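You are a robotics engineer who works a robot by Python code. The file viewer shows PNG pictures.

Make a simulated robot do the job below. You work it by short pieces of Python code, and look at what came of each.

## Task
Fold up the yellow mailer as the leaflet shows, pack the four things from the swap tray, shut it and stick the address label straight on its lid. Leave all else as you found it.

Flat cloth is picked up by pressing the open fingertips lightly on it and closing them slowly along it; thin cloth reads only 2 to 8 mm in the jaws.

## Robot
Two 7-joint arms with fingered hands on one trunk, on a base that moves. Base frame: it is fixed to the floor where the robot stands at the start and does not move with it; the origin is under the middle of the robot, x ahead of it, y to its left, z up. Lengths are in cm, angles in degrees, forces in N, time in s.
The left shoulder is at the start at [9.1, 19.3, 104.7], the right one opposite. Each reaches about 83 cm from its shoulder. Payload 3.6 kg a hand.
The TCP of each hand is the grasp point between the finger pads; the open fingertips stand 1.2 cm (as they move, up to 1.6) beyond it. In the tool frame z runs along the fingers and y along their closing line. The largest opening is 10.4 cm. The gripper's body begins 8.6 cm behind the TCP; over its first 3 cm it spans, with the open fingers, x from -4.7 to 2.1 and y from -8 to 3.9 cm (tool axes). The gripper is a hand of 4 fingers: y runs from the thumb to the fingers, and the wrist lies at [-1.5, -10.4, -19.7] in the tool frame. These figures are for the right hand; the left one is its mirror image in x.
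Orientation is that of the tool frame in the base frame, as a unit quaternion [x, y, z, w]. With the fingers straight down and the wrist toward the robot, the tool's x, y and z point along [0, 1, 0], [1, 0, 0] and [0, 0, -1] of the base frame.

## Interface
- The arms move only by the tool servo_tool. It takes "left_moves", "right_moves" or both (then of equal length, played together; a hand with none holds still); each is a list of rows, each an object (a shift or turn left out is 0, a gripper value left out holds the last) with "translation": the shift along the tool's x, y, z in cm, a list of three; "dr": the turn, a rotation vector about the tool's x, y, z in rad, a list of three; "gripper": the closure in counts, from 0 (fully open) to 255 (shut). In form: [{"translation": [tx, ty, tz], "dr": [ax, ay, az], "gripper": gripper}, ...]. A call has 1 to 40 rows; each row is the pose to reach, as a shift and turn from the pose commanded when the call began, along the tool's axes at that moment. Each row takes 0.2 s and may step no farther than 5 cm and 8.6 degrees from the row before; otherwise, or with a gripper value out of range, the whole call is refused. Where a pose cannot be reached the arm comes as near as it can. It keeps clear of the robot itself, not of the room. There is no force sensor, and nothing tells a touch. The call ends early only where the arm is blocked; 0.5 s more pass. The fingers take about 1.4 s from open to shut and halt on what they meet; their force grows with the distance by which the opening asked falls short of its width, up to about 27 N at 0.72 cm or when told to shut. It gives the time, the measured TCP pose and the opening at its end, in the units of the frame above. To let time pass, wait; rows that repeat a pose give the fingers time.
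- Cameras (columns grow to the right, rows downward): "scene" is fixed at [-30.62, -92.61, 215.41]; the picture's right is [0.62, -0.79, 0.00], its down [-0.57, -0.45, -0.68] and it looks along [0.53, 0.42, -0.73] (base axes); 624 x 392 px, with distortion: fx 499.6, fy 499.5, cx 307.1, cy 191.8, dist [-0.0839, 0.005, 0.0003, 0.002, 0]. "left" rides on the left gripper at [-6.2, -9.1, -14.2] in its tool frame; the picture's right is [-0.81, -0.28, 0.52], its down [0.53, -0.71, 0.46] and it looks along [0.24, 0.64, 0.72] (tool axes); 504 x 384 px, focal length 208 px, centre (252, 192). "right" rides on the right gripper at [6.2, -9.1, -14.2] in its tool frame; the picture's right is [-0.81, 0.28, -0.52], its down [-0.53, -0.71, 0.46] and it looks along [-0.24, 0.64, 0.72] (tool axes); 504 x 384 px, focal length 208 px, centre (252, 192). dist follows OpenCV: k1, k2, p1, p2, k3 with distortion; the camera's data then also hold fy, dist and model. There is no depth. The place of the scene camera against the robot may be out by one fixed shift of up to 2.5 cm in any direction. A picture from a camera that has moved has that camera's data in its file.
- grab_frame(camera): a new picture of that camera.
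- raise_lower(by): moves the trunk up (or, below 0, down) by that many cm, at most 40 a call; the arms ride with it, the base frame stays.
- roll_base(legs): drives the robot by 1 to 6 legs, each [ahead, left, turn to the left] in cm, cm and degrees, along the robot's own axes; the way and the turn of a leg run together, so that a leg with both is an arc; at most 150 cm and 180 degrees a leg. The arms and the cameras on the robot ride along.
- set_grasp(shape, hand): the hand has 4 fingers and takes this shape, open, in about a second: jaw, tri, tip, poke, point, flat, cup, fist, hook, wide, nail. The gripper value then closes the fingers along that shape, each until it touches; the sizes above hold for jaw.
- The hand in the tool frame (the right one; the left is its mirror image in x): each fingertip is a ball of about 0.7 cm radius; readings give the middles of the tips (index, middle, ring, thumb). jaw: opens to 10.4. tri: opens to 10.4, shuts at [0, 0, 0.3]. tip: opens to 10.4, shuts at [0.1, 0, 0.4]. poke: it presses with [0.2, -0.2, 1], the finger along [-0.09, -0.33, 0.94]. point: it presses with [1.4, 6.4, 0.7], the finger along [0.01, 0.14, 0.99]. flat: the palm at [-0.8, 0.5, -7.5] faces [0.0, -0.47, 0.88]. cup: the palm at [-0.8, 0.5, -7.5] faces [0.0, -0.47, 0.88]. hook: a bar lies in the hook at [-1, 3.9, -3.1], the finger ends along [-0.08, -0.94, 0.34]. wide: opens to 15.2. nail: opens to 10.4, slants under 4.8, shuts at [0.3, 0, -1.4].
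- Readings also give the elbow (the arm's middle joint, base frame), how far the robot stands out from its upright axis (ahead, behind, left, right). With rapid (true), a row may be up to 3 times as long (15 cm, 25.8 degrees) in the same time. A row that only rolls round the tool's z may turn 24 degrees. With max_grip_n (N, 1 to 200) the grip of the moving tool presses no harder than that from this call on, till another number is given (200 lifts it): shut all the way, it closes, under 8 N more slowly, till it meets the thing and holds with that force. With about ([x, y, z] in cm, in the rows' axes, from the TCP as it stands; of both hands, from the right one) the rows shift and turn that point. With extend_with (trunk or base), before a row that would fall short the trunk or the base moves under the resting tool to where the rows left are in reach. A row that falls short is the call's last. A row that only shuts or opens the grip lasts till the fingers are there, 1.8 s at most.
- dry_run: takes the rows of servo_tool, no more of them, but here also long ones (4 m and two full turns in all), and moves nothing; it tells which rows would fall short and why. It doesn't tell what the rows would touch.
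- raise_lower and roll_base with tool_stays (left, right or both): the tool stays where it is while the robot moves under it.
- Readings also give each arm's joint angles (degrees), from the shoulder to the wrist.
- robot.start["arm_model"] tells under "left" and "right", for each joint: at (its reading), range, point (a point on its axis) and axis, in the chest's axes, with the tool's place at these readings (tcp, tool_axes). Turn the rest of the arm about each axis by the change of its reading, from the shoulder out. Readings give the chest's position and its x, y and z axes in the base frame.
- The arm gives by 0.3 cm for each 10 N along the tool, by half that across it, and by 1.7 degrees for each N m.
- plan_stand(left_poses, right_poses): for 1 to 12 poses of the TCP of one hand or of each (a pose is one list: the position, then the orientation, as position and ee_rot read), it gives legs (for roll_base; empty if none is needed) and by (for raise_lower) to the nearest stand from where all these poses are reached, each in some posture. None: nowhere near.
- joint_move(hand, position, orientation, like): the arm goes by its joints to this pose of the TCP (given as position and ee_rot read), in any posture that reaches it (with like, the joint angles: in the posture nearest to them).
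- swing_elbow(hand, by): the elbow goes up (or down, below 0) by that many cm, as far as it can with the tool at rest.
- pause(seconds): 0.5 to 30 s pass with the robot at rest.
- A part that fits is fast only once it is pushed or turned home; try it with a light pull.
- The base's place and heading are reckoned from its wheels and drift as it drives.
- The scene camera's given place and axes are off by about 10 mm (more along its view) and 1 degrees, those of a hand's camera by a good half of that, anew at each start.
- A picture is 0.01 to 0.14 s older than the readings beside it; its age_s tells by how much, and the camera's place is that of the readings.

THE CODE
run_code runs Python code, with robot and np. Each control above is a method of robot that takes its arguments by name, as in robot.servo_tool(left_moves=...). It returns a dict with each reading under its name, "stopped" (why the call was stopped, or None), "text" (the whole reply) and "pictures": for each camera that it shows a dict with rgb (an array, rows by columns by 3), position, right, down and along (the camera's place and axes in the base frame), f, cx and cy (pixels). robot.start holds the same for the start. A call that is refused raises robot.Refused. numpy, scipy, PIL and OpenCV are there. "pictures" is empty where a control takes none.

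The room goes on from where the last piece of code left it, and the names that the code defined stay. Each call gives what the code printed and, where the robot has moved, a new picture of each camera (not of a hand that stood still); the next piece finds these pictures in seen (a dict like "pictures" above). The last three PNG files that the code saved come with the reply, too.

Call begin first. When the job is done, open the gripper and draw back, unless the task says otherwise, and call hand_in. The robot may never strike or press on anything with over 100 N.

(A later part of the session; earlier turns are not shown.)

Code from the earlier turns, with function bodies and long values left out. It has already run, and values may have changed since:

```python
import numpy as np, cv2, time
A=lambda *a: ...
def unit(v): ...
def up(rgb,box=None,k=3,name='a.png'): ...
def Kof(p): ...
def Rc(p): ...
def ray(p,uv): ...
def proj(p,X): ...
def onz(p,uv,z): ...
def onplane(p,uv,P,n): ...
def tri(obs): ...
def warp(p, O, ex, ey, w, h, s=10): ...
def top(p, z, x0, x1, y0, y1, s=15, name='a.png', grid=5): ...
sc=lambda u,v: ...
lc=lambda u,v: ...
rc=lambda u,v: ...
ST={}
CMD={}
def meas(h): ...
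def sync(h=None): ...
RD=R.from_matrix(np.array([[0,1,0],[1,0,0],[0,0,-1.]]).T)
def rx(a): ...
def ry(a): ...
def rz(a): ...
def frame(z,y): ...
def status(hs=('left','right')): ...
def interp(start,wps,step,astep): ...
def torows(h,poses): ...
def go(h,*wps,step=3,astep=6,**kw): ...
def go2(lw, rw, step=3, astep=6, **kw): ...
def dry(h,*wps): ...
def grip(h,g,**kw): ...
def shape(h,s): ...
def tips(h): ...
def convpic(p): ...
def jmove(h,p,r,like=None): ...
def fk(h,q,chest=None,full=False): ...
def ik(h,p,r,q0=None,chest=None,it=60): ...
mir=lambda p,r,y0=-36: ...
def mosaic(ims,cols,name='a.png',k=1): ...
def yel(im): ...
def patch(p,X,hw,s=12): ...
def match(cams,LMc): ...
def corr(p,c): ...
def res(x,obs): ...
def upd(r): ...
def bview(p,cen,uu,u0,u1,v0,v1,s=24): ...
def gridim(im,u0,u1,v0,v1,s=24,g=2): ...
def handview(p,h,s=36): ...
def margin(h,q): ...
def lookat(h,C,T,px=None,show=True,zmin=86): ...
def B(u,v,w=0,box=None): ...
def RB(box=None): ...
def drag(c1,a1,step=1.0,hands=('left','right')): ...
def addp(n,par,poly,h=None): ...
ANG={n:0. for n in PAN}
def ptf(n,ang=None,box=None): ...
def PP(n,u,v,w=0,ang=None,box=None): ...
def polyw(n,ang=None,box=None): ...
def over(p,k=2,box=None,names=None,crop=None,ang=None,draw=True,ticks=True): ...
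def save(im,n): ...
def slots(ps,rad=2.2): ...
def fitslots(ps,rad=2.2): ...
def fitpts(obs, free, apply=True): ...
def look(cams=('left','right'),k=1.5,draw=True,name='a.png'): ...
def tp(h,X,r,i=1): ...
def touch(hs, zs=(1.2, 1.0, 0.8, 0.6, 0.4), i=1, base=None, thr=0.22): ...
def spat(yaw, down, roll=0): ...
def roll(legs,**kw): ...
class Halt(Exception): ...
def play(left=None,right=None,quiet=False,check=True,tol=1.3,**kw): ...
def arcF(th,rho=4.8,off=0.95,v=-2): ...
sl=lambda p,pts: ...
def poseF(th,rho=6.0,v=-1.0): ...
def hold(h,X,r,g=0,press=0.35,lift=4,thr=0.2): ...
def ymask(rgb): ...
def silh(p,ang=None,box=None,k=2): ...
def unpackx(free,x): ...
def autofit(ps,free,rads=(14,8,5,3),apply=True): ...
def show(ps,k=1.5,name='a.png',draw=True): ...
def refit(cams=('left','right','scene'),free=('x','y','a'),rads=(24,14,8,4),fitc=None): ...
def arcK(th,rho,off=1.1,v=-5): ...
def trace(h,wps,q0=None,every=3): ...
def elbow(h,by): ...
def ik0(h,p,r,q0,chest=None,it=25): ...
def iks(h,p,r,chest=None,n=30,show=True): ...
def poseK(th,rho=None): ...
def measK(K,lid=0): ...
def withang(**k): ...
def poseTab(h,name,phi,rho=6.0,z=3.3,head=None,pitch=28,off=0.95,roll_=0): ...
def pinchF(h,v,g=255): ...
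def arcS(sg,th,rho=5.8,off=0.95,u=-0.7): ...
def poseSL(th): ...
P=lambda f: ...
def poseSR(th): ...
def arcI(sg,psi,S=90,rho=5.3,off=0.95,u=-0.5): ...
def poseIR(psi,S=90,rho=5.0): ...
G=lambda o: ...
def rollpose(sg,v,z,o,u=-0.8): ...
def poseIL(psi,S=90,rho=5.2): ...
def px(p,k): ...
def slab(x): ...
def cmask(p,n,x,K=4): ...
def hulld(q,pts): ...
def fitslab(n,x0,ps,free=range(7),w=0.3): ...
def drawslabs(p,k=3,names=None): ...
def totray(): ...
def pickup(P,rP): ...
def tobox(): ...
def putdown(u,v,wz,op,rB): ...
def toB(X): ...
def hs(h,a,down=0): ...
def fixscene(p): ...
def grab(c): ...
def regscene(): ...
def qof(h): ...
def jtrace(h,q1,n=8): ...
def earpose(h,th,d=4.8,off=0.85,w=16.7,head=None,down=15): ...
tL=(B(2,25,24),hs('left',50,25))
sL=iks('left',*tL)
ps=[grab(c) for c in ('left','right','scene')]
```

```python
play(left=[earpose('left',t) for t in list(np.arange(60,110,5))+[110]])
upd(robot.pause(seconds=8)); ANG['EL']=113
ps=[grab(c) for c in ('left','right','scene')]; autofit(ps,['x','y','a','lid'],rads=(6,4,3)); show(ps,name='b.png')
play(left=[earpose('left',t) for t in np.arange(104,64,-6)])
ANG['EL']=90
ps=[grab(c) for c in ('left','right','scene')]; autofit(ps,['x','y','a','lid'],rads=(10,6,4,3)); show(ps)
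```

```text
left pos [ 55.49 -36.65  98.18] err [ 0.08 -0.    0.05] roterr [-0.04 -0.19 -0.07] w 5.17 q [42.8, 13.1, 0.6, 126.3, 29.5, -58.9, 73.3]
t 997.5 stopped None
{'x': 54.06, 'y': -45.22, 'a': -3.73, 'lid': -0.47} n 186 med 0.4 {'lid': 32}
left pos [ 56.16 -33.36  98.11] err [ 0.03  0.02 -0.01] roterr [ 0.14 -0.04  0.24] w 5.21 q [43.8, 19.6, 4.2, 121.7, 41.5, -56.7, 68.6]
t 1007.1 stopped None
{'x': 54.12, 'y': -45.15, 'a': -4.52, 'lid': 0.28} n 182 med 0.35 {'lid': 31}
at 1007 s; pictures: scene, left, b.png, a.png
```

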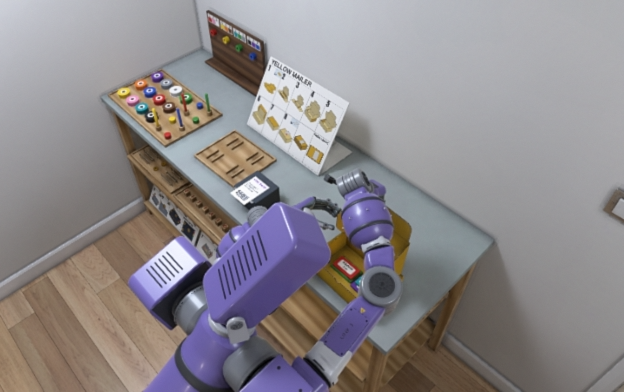

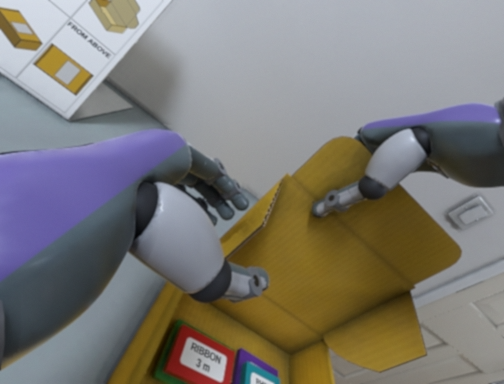

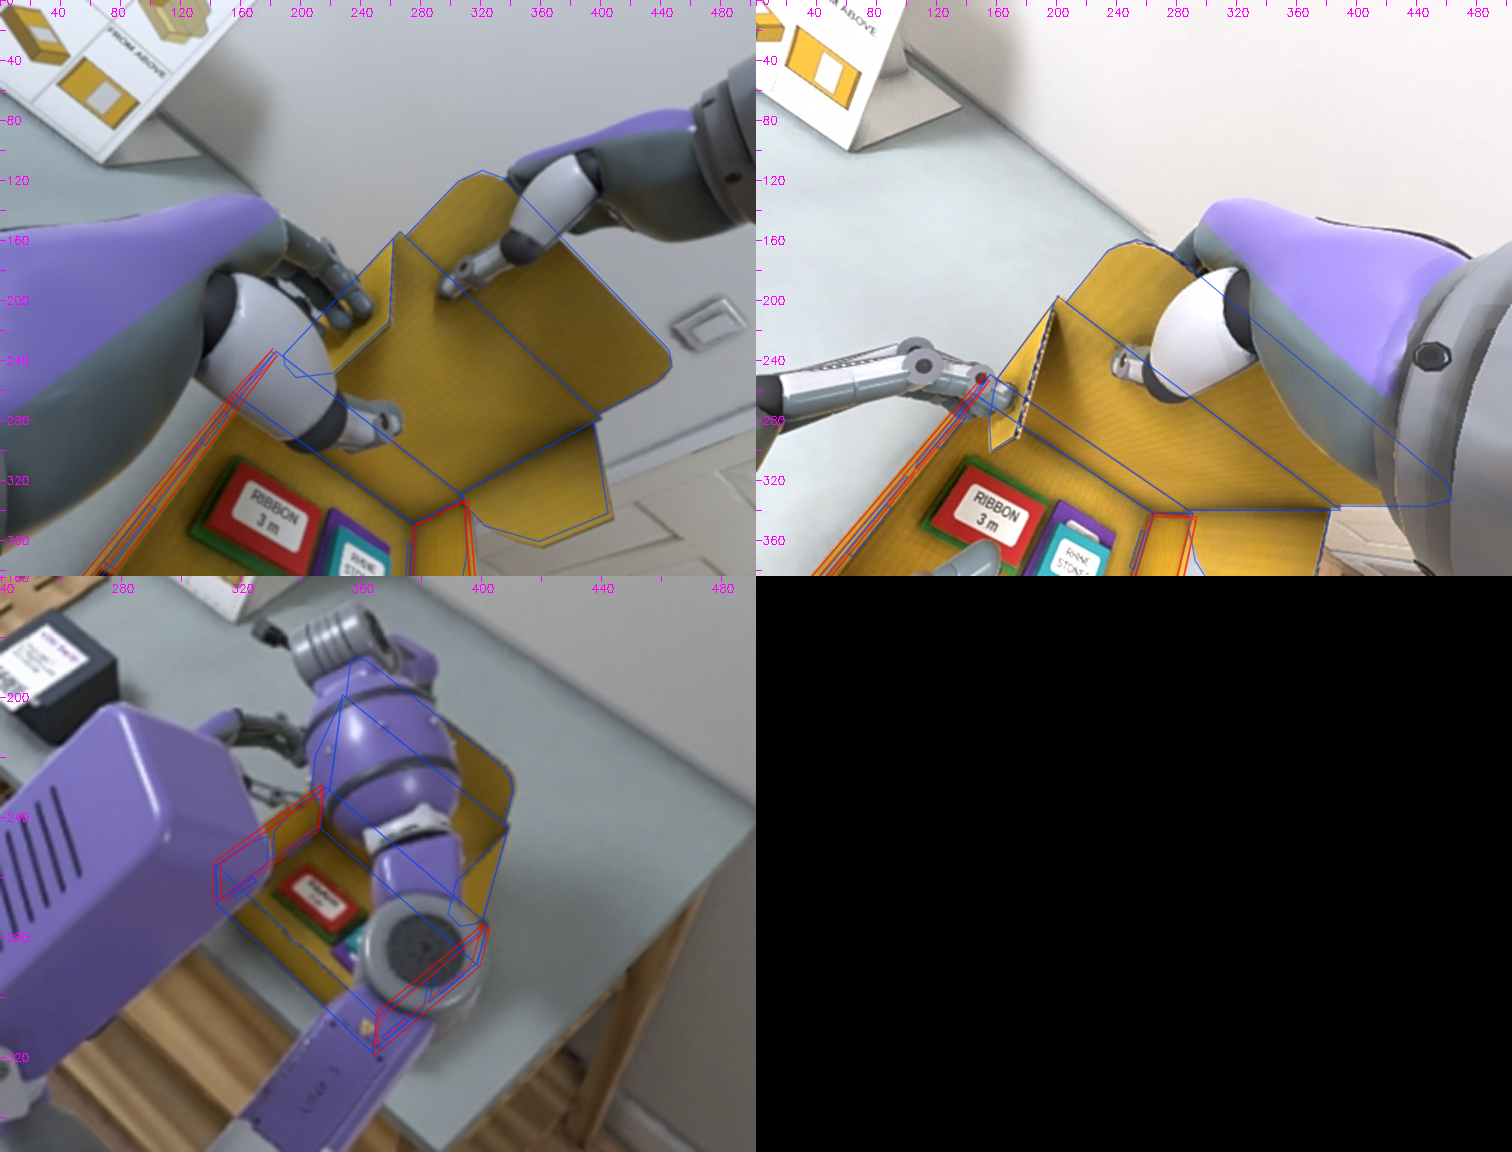

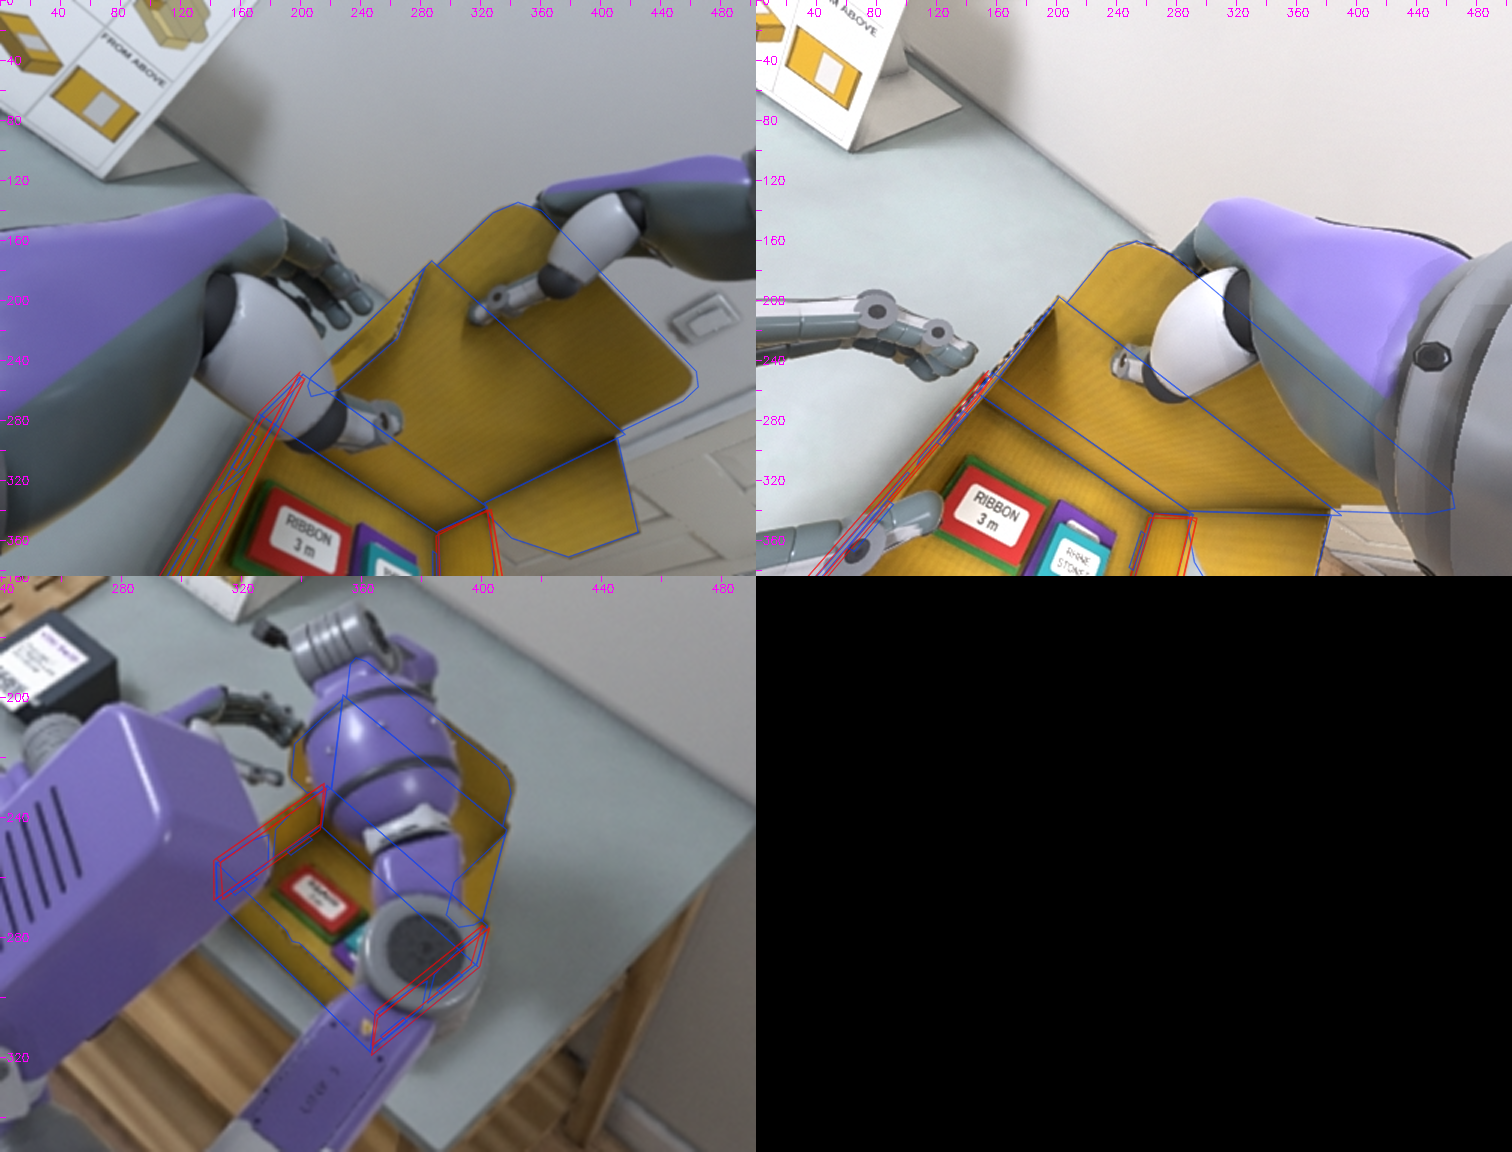

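```python
p,r=CMD['left']
rS=RB()*rz(-85)*ry(-18)*RD
s=iks('left',B(-4.4,11.7,5.3),rS,n=12)
go('left',(p+RB().apply((-3,7,0)),r),(B(-5,17,14),rS,G(4)),(B(-4.4,12.3,10),rS),step=2.5,astep=5)
ps=[grab(c) for c in ('left','right','scene')]; autofit(ps,['x','y','a','lid'],rads=(8,4,3)); show(ps)
print([toB(t).round(2).tolist() for t in tips('left')])
```

```text
elbow [ 26. -22.  89.] [  67.   11.   10.   84.   66. -115.  -69.] margin 0
  elbow [ 25. -11.  94.] [ 70.  36. -23.  84.  97. -88. -65.] margin 27
  elbow [25. -9. 97.] [ 75.  43. -36.  84. 106. -80. -67.] margin 35
  elbow [ 25.  -7. 100.] [ 83.  49. -51.  84. 116. -72. -70.] margin 43
  elbow [ 25.  -6. 102.] [ 90.  52. -62.  84. 122. -67. -73.] margin 42
  elbow [ 26.  -5. 107.] [108.  55. -90.  84. -41.  58.  99.] margin 57
  elbow [ 28.  -6. 112.] [ 125.   52. -116.   84.  158.  -52.  -93.] margin 6
left pos [ 50.75 -32.5   90.1 ] err [ 0.05  0.05 -0.18] roterr [-0.11  0.22  0.07] w 4.11 q [72.5, 33.4, -15.3, 85.3, 93.9, -95.9, -59.6]
t 1014.0 stopped None
{'x': 54.06, 'y': -45.16, 'a': -2.92, 'lid': -0.16} n 252 med 0.39 {'lid': 23}
[[-4.37, 9.75, 10.3], [-2.73, 9.84, 10.29], [-0.99, 10.02, 10.7], [-4.06, 15.07, 8.71]]
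at 1014 s; pictures: scene, left, a.png
```

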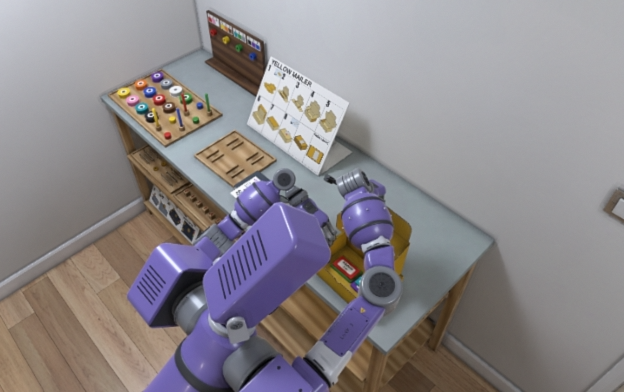

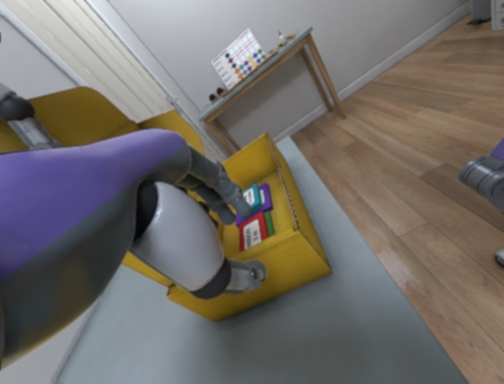

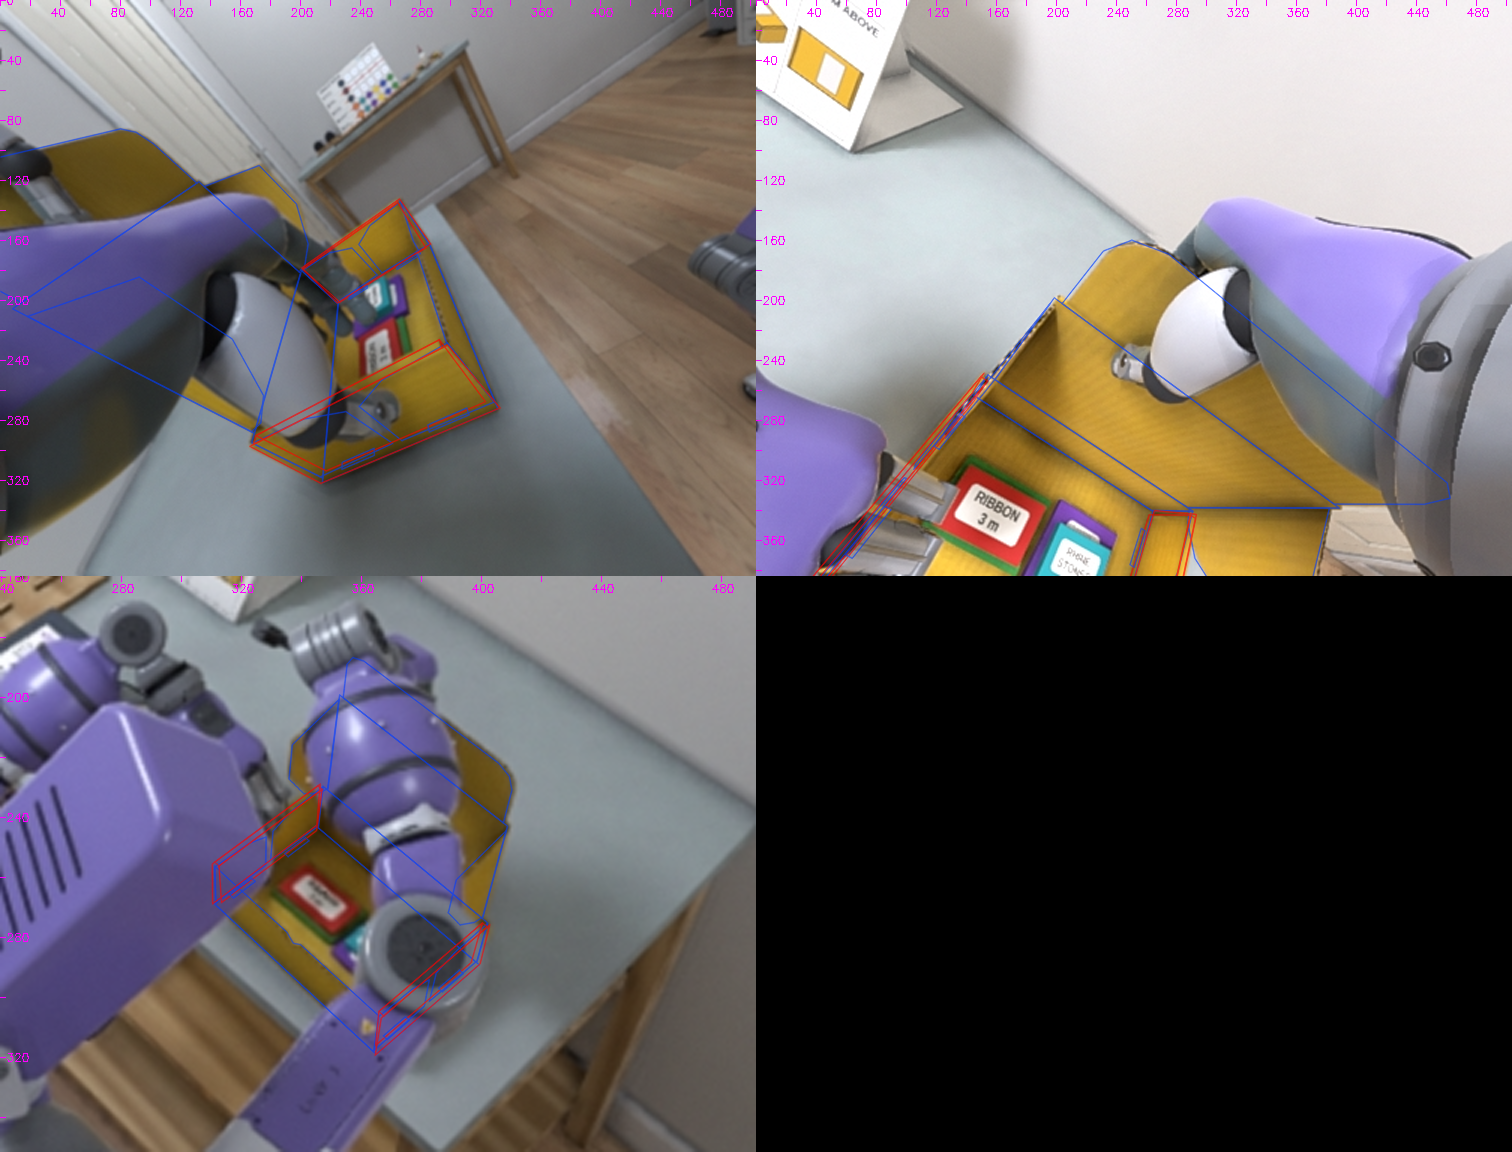

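```python
go('left',(B(-4.7,11.8,5.6),rS),step=1.2,quiet=True)
grip('left',255,max_grip_n=12); upd(robot.pause(seconds=0.5))
go('left',(CMD['left'][0]-A(0,0,0.3),None)); print([toB(t).round(2).tolist() for t in tips('left')])
go('right',(CMD['right'][0]+A(0,0,0.5),None),quiet=True)
grip('right',G(3.5))
ps=[grab(c) for c in ('left','right','scene')]; autofit(ps,['x','y','a','lid','tuck'],rads=(8,4,3))
VT=-2.5
CR=toB(PP('lid',29.85,VT,0)); print('crease',CR)
def tuckpose(th,psi=None,rho=4.1,dn=0.0,v=None):
    if psi is None: psi=np.interp(th,[0,40,100,110],[12,48,82,88])
    r=RB()*rz(3)*ry(-psi)*RD; t=np.radians(th)
    P=B(CR[0]-rho*np.sin(t),VT if v is None else v,CR[2]+rho*np.cos(t)-dn)
    return (P-r.apply((0,0,0.35)),r)
go('right',(B(8.6,6,26.7),None),tuckpose(-2,0),step=1.5)
seq=[tuckpose(t) for t in np.arange(0,105,4)]
d=robot.dry_run(right_moves=torows('right',[tuckpose(-2,6)]+seq)); print(d['text'])
iks('right',*tuckpose(100),n=14)
ps=[grab(c) for c in ('left','right','scene')]; show(ps)
```

```text
left pos [ 49.82 -33.3   85.79] err [-0.15 -0.16 -0.09] roterr [ 0.01  0.08 -0.14] w 0.61 q [67.2, 32.7, -15.8, 85.8, 92.0, -92.7, -63.6]
t 1017.4 stopped None
left pos [ 49.84 -33.2   85.6 ] err [-0.12 -0.07  0.02] roterr [-0.1   0.05 -0.25] w 0.65 q [67.2, 32.6, -15.9, 85.5, 92.1, -92.7, -64.0]
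t 1018.5 stopped None
[[-5.31, 10.95, 5.1], [-3.66, 10.93, 5.21], [-1.95, 10.87, 5.7], [-4.8, 12.88, 4.71]]
right pos [ 62.92 -39.67 102.42] err [-0.2   0.04  0.14] roterr [ 0.25 -0.06  0.28] w 3.59 q [129.3, 0.4, -82.5, 60.9, 62.9, -79.0, 56.0]
t 1020.7 stopped None
{'x': 54.05, 'y': -45.08, 'a': -3.07, 'lid': 0.44, 'tuck': -1.53} n 232 med 0.41 {'lid': 16, 'tuck': 20}
crease [ 8.32 -2.5  22.19]
right pos [ 62.4  -48.07 107.03] err [ 0.04 -0.04  0.12] roterr [-0.25  0.07  0.21] w 3.59 q [133.9, 13.0, -81.3, 71.5, 66.8, -84.5, 56.5]
t 1023.2 stopped None
every row is in reach
right fingertips at the last pose, as now bent (base frame): [[52.2, -54.2, 103.9], [51.9, -55.9, 104.0], [51.3, -57.5, 104.0], [51.5, -54.7, 98.9]]
  elbow [ 13. -62.  82.] [ 42.  -8. -29. 107. -97. -24.  81.] margin 15
  elbow [ 18. -69.  84.] [ 53.   7. -44. 107. -83. -43.  81.] margin 30
  elbow [ 24. -75.  88.] [ 68.  18. -62. 107. -73. -63.  86.] margin 37
  elbow [ 28. -77.  94.] [ 82.  23. -79. 107. -65. -77.  92.] margin 37
at 1023 s; pictures: scene, right, left, a.png
```

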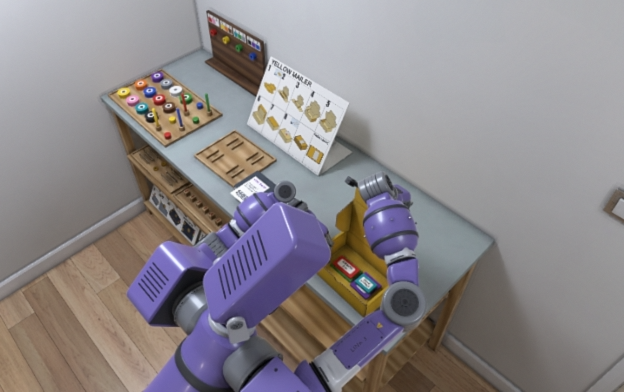

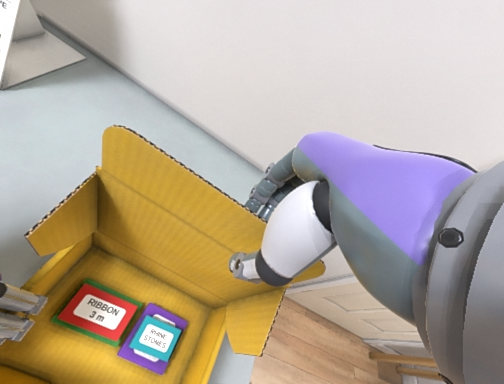

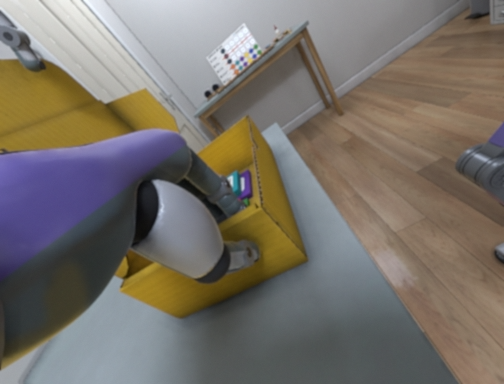

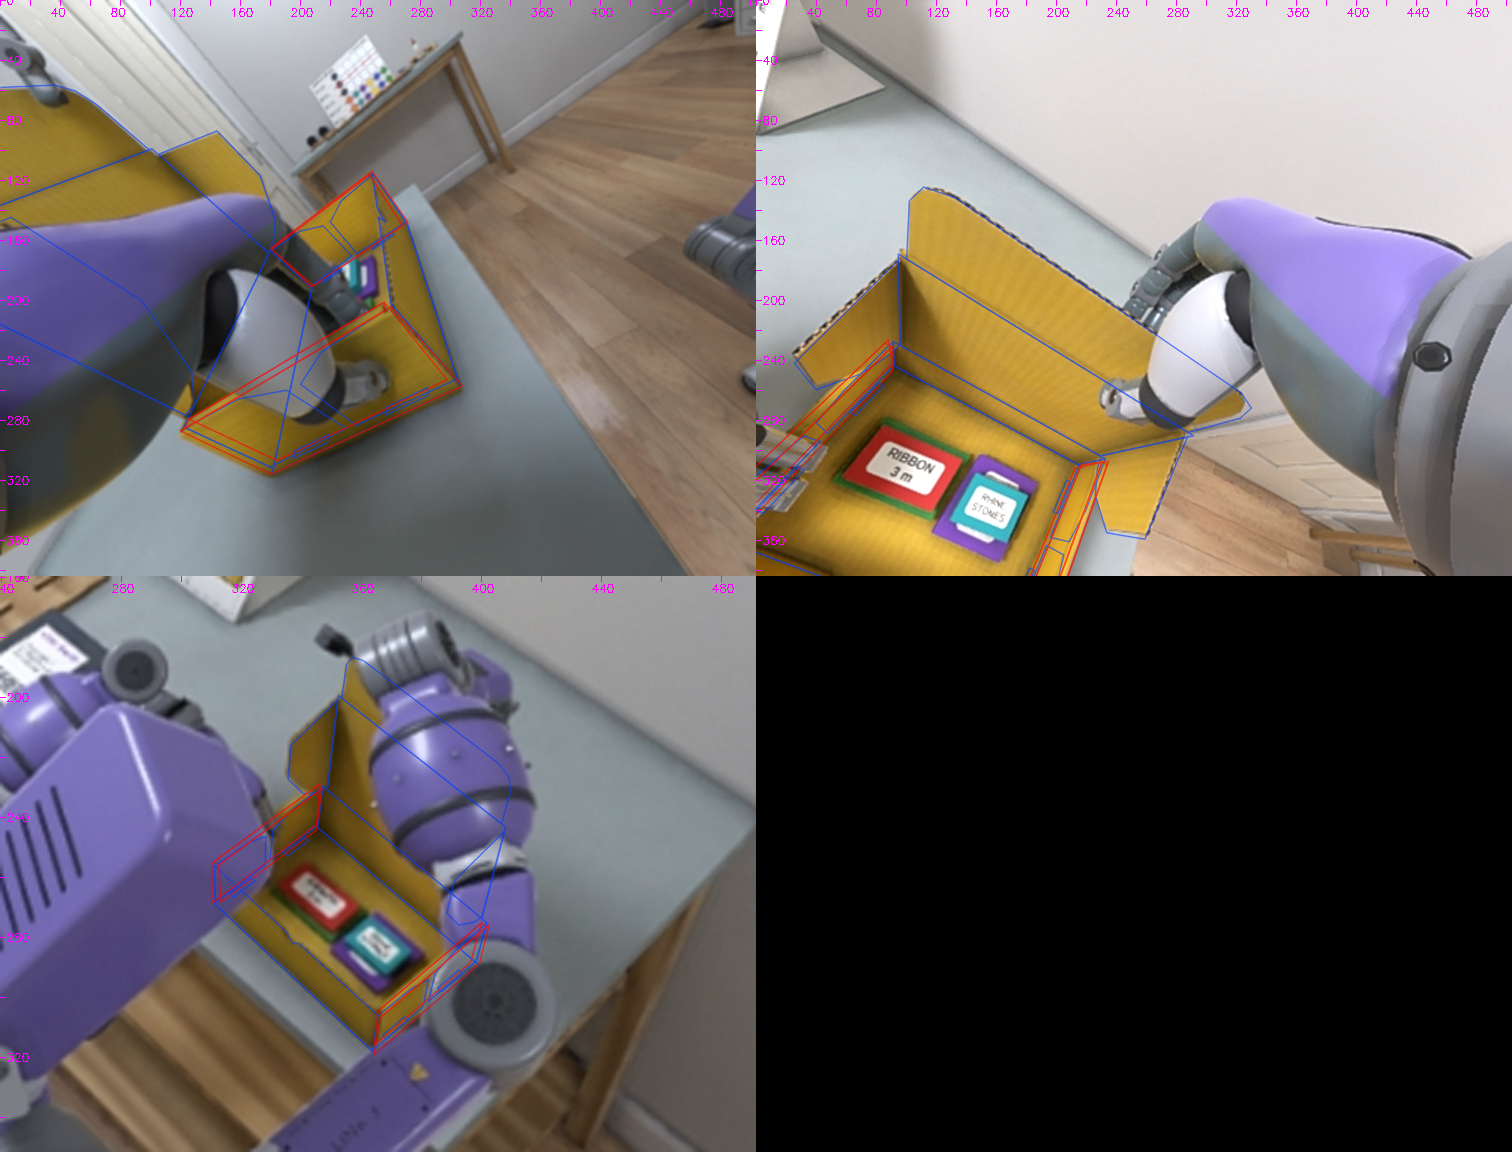

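```python
grip('right',255); upd(robot.pause(seconds=0.5))
play(right=[tuckpose(-2,4,dn=0.1),tuckpose(-1,8,dn=0.2)]+[tuckpose(t,dn=0.3) for t in np.arange(0,41,4)])
ANG['tuck']=40
ps=[grab(c) for c in ('left','right','scene')]; autofit(ps,['x','y','a','lid','tuck'],rads=(14,8,4,3)); show(ps); status()
print([toB(t).round(2).tolist() for t in tips('right')])
```

```text
right pos [ 62.4  -48.06 107.01] err [ 0.03 -0.03  0.1 ] roterr [-0.33  0.14  0.3 ] w 0.07 q [133.9, 12.9, -81.4, 71.5, 66.8, -84.5, 56.4]
t 1025.1 stopped None
right pos [ 59.01 -47.82 106.4 ] err [-0.32  0.06  0.86] roterr [-0.26 -0.46  0.13] w 0.02 q [127.0, 24.4, -97.3, 115.6, 7.2, -88.7, 96.3]
t 1028.7 stopped None
{'x': 54.13, 'y': -44.88, 'a': -3.17, 'lid': 3.42, 'tuck': 29.0} n 252 med 0.44 {'lid': 20, 'tuck': 39}
left pos [ 49.99 -33.08  85.69] err [0.02 0.06 0.11] roterr [-0.09 -0.03 -0.01] w 0.5 q [67.0, 32.6, -15.9, 85.1, 91.9, -92.6, -64.3]
right pos [ 59.01 -47.82 106.4 ] err [-0.32  0.06  0.86] roterr [-0.26 -0.46  0.13] w 0.02 q [127.0, 24.4, -97.3, 115.6, 7.2, -88.7, 96.3]
t 1028.7 stopped None
[[5.65, -2.25, 26.36], [5.81, -3.74, 26.24], [5.64, -5.57, 26.33], [4.85, -2.74, 25.55]]
at 1029 s; pictures: scene, right, a.png
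```

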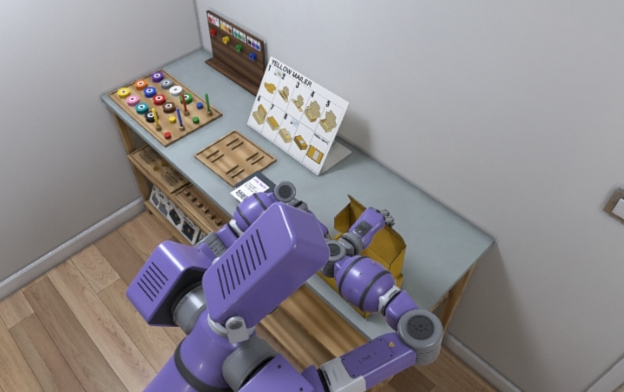

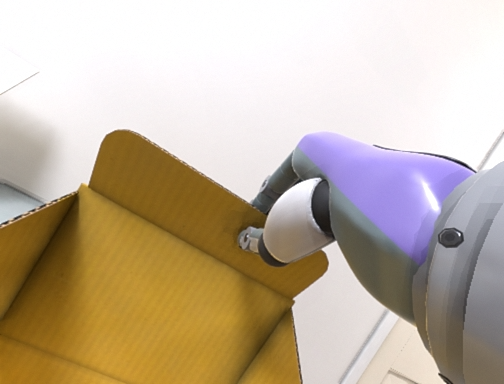

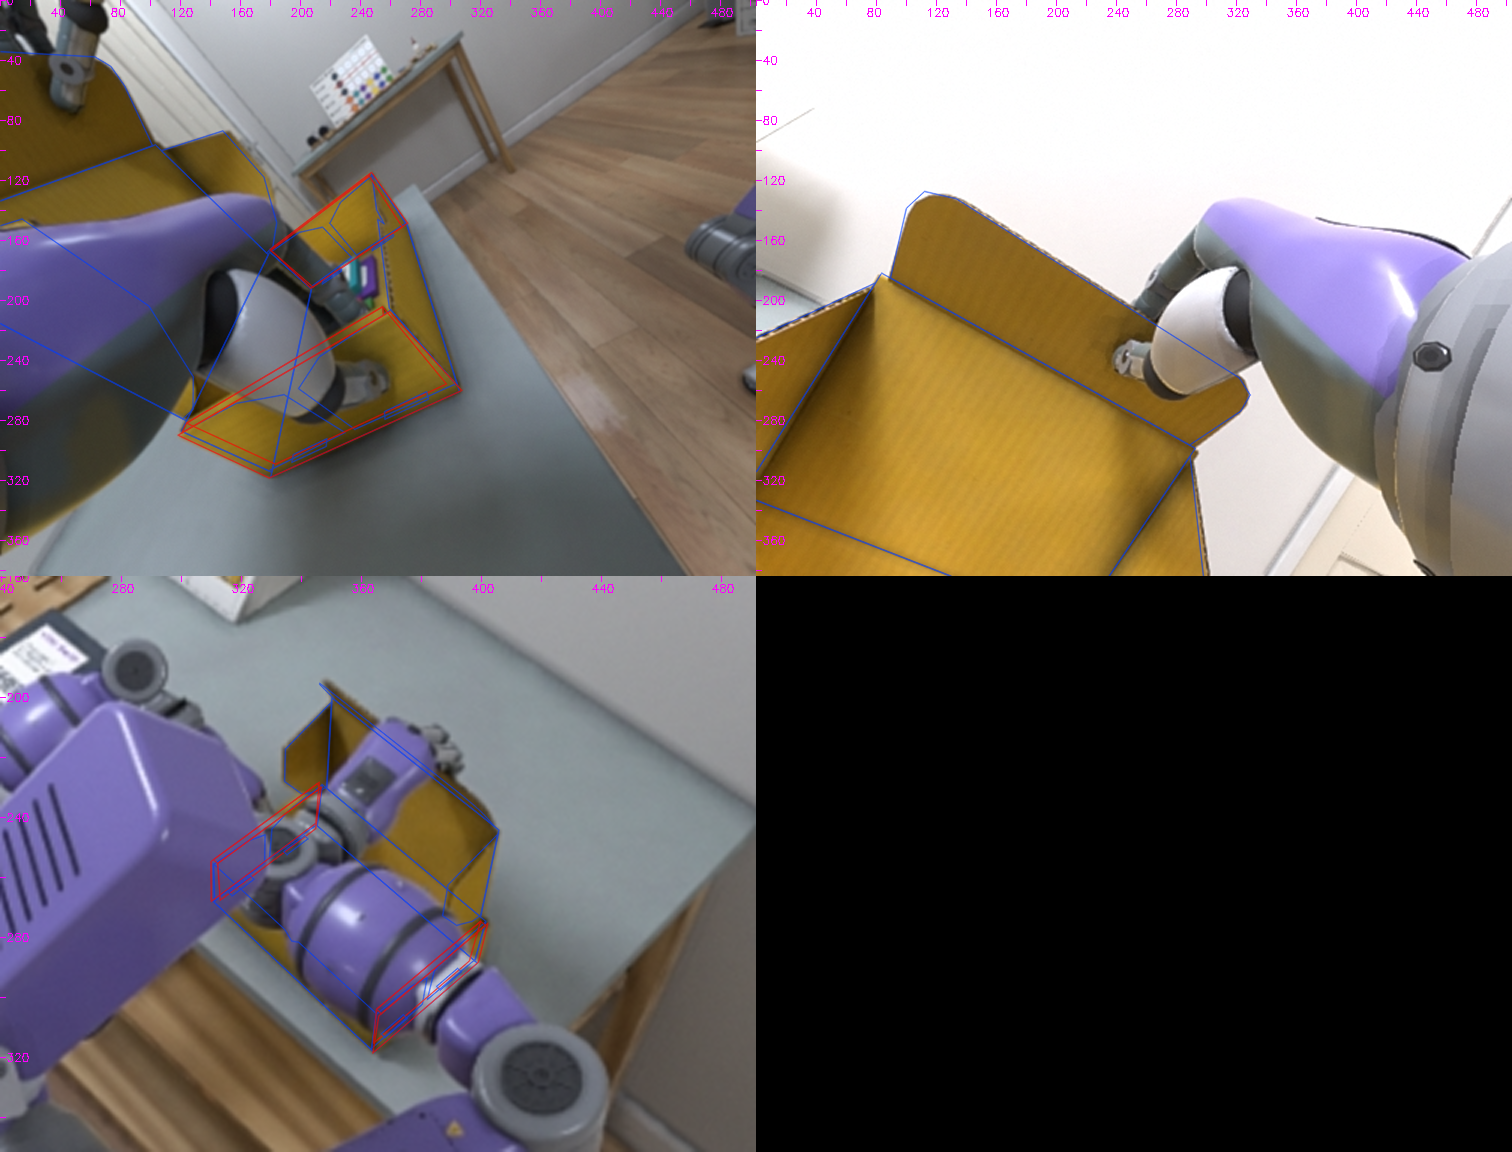

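```python
play(right=[tuckpose(t,dn=np.interp(t,[40,60],[0.3,0.1])) for t in np.arange(43,77,3)])
ANG['tuck']=70
ps=[grab(c) for c in ('left','right','scene')]; autofit(ps,['x','y','a','lid','tuck'],rads=(14,8,4,3)); show(ps); status()
print([toB(t).round(2).tolist() for t in tips('right')], ST['right_elbow'])
```

```text
right pos [ 57.86 -47.71 103.99] err [-0.14 -0.1   0.5 ] roterr [-0.13 -0.47  0.39] w 0.02 q [121.1, 21.3, -110.5, 115.5, -23.2, -98.7, 106.6]
t 1031.5 stopped None
{'x': 54.43, 'y': -44.79, 'a': -1.49, 'lid': 1.6, 'tuck': 73.67} n 265 med 0.39 {'lid': 32, 'tuck': 51}
left pos [ 49.98 -33.09  85.68] err [0.01 0.05 0.1 ] roterr [-0.09 -0.03 -0.01] w 0.44 q [67.2, 32.7, -15.7, 85.5, 91.9, -92.7, -63.8]
right pos [ 57.86 -47.71 103.99] err [-0.14 -0.1   0.5 ] roterr [-0.13 -0.47  0.39] w 0.02 q [121.1, 21.3, -110.5, 115.5, -23.2, -98.7, 106.6]
t 1031.5 stopped None
[[4.05, -2.27, 24.01], [4.11, -4.07, 24.11], [3.63, -5.69, 24.25], [3.47, -2.85, 23.01]] [ 34.75 -76.5  110.8 ]
at 1031 s; pictures: scene, right, a.png
```

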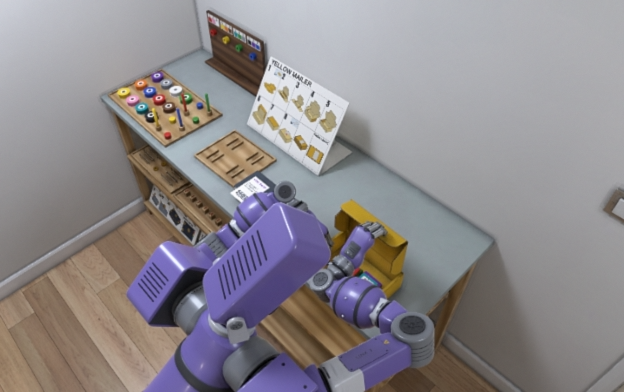

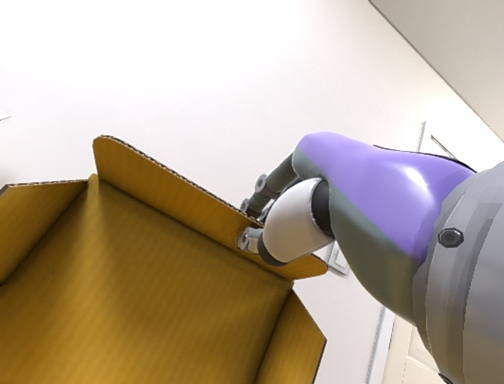

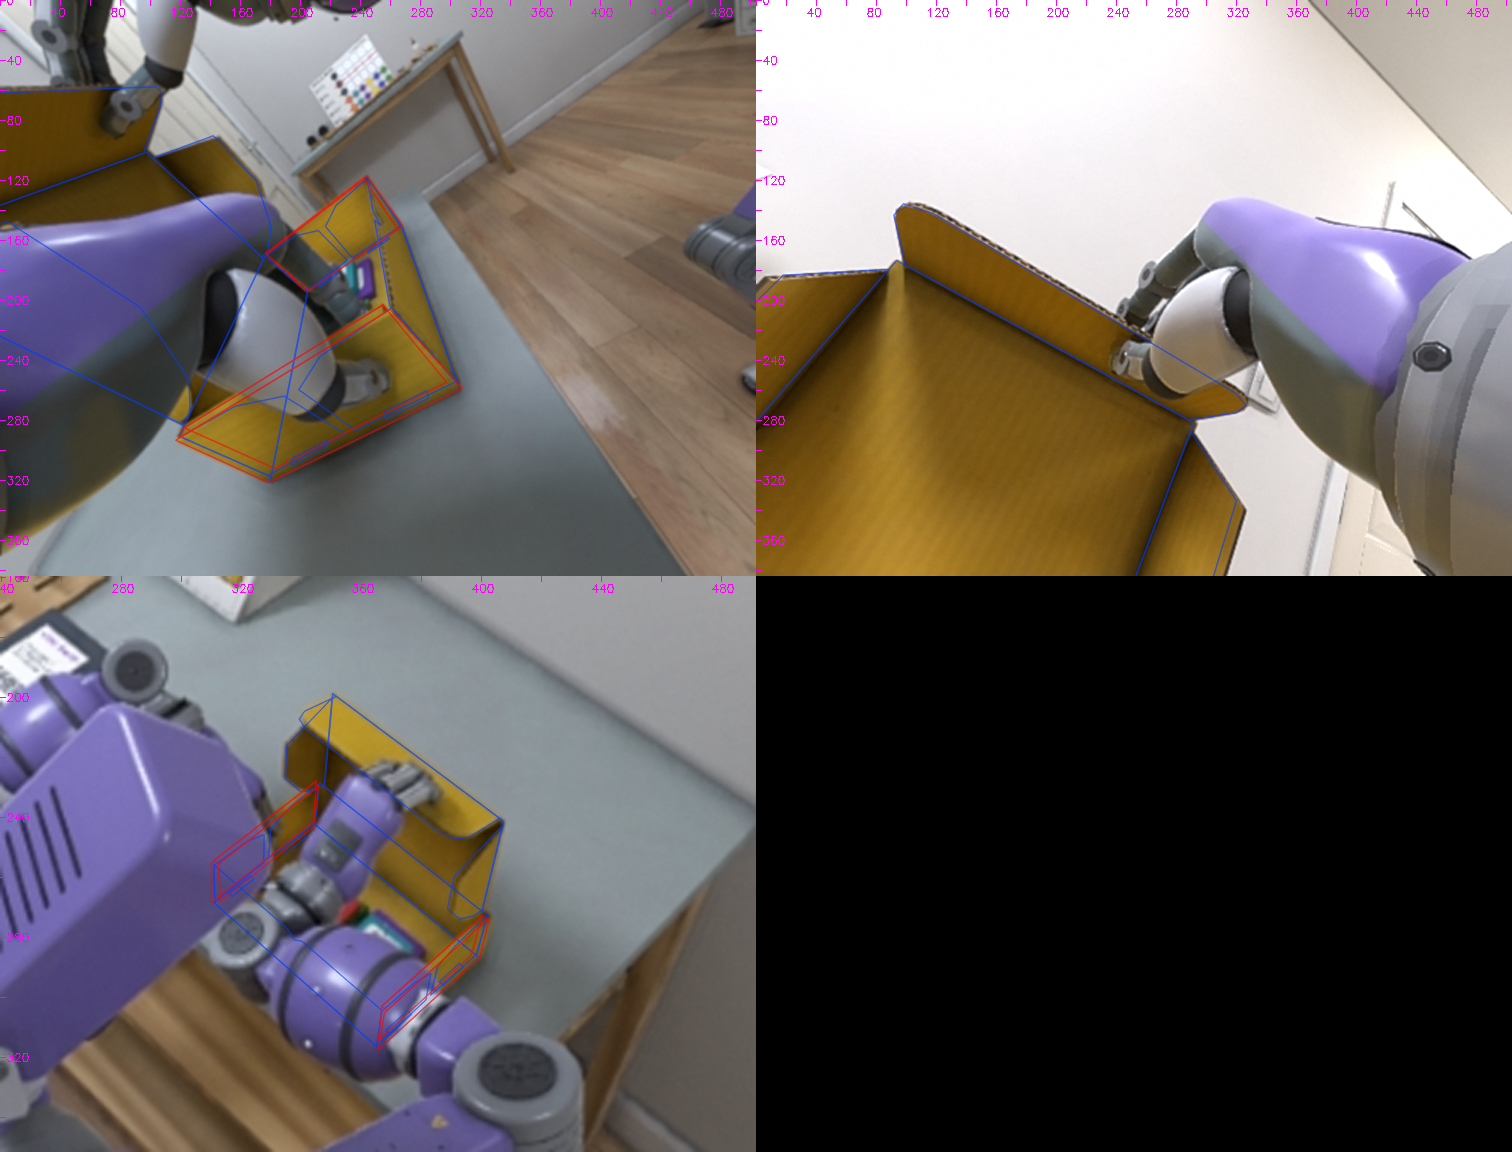

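```python
play(right=[tuckpose(t,dn=0.1) for t in list(np.arange(78,102,3))+[102]])
ANG['tuck']=100
ps=[grab(c) for c in ('left','right','scene')]; autofit(ps,['x','y','a','lid','tuck'],rads=(14,8,4,3)); show(ps); status()
print([toB(t).round(2).tolist() for t in tips('right')], ST['right_elbow'])
```

```text
right pos [ 58.17 -47.47 102.05] err [-0.15 -0.07  0.5 ] roterr [-0.22 -0.68  0.13] w 0.02 q [111.4, 20.0, -113.0, 105.4, -46.7, -99.4, 110.2]
t 1033.8 stopped None
{'x': 54.72, 'y': -44.64, 'a': 0.42, 'lid': 0.84, 'tuck': 98.12} n 273 med 0.39 {'lid': 34, 'tuck': 49}
left pos [ 49.94 -33.05  85.49] err [-0.03  0.09 -0.09] roterr [-0.09 -0.03 -0.01] w 0.53 q [67.2, 32.7, -15.7, 85.5, 91.9, -92.8, -63.8]
right pos [ 58.17 -47.47 102.05] err [-0.15 -0.07  0.5 ] roterr [-0.22 -0.68  0.13] w 0.02 q [111.4, 20.0, -113.0, 105.4, -46.7, -99.4, 110.2]
t 1033.8 stopped None
[[3.79, -2.31, 22.18], [3.95, -3.98, 22.26], [3.32, -5.6, 22.35], [3.55, -2.73, 21.01]] [ 34.91 -76.25 105.56]
at 1034 s; pictures: scene, right, a.png
```

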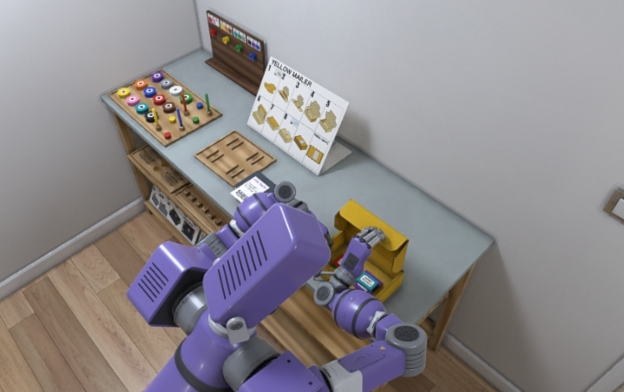

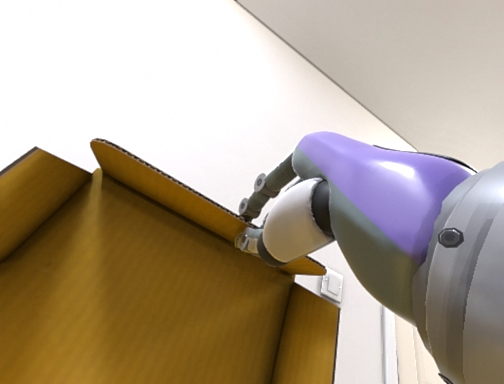

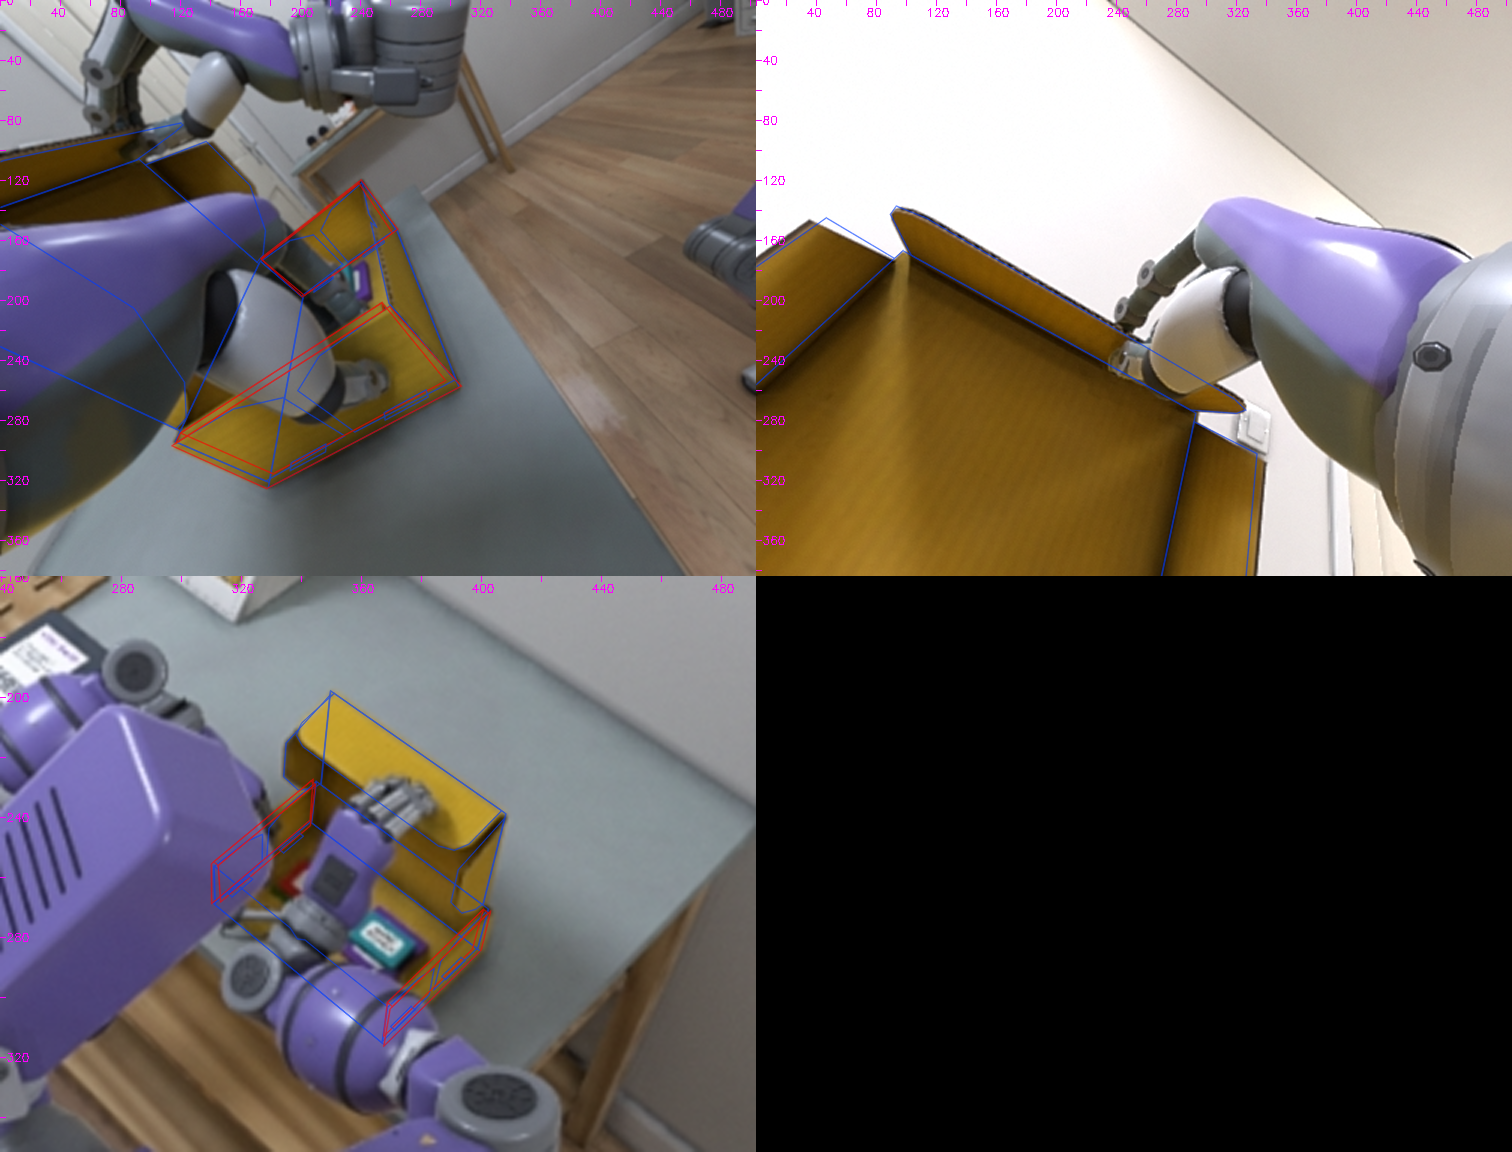

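```python
play(right=[tuckpose(t,dn=0.1) for t in (104,106,108)])
upd(robot.pause(seconds=8))
ps=[grab(c) for c in ('left','right','scene')]; autofit(ps,['x','y','a','lid','tuck'],rads=(8,4,3))
play(right=[tuckpose(t,psi=np.interp(t,[80,108],[78,87]),dn=0.0) for t in (104,100,96,92,88,84)])
grip('right',G(4.5))
p,r=CMD['right']
go('right',(p+r.apply((0,0,-7))+A(0,0,2),r),step=1.5)
ANG['tuck']=80
ps=[grab(c) for c in ('left','right','scene')]; autofit(ps,['x','y','a','lid','tuck'],rads=(14,8,4,3)); autofit(ps,['x','y','a','lid','tuck','EL','ER'],rads=(6,4,3)); show(ps); status()
```

```text
right pos [ 58.79 -47.25 101.74] err [-0.02 -0.13  0.62] roterr [-0.17 -0.58 -0.23] w 0.04 q [110.3, 19.3, -114.3, 101.1, -51.3, -98.4, 113.9]
t 1034.8 stopped None
{'x': 55.07, 'y': -44.5, 'a': 2.39, 'lid': 0.54, 'tuck': 104.12} n 262 med 0.36 {'lid': 32, 'tuck': 47}
right pos [ 59.01 -46.82 103.2 ] err [-0.06  0.03  0.24] roterr [-0.18 -0.35  0.16] w 0.0 q [114.0, 22.2, -111.6, 107.8, -42.1, -93.0, 111.5]
t 1044.3 stopped None
right pos [ 59.15 -46.86 102.93] err [ 0.08  0.   -0.03] roterr [ 0.13 -0.08  0.01] w 4.45 q [113.7, 22.2, -111.4, 107.7, -42.0, -93.0, 111.7]
t 1046.8 stopped None
right pos [ 52.34 -47.43 106.45] err [0.12 0.07 0.19] roterr [ 0.26 -0.18 -0.  ] w 4.5 q [114.0, 26.0, -108.0, 125.1, -43.0, -100.8, 99.6]
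t 1048.4 stopped None
{'x': 55.32, 'y': -44.38, 'a': 3.62, 'lid': -0.31, 'tuck': 81.61} n 270 med 0.44 {'lid': 34, 'tuck': 57}
{'x': 55.32, 'y': -44.37, 'a': 3.71, 'lid': -0.28, 'tuck': 81.62, 'EL': 95.51, 'ER': 86.7} n 272 med 0.43 {'lid': 34, 'tuck': 57, 'EL': 14, 'ER': 27}
left pos [ 49.95 -33.05  85.49] err [-0.02  0.09 -0.09] roterr [0.02 0.02 0.22] w 0.4 q [67.2, 32.7, -15.7, 85.7, 92.0, -92.8, -63.5]
right pos [ 52.34 -47.43 106.45] err [0.12 0.07 0.19] roterr [ 0.26 -0.18 -0.  ] w 4.5 q [114.0, 26.0, -108.0, 125.1, -43.0, -100.8, 99.6]
t 1048.4 stopped None
at 1048 s; pictures: scene, right, a.png
```

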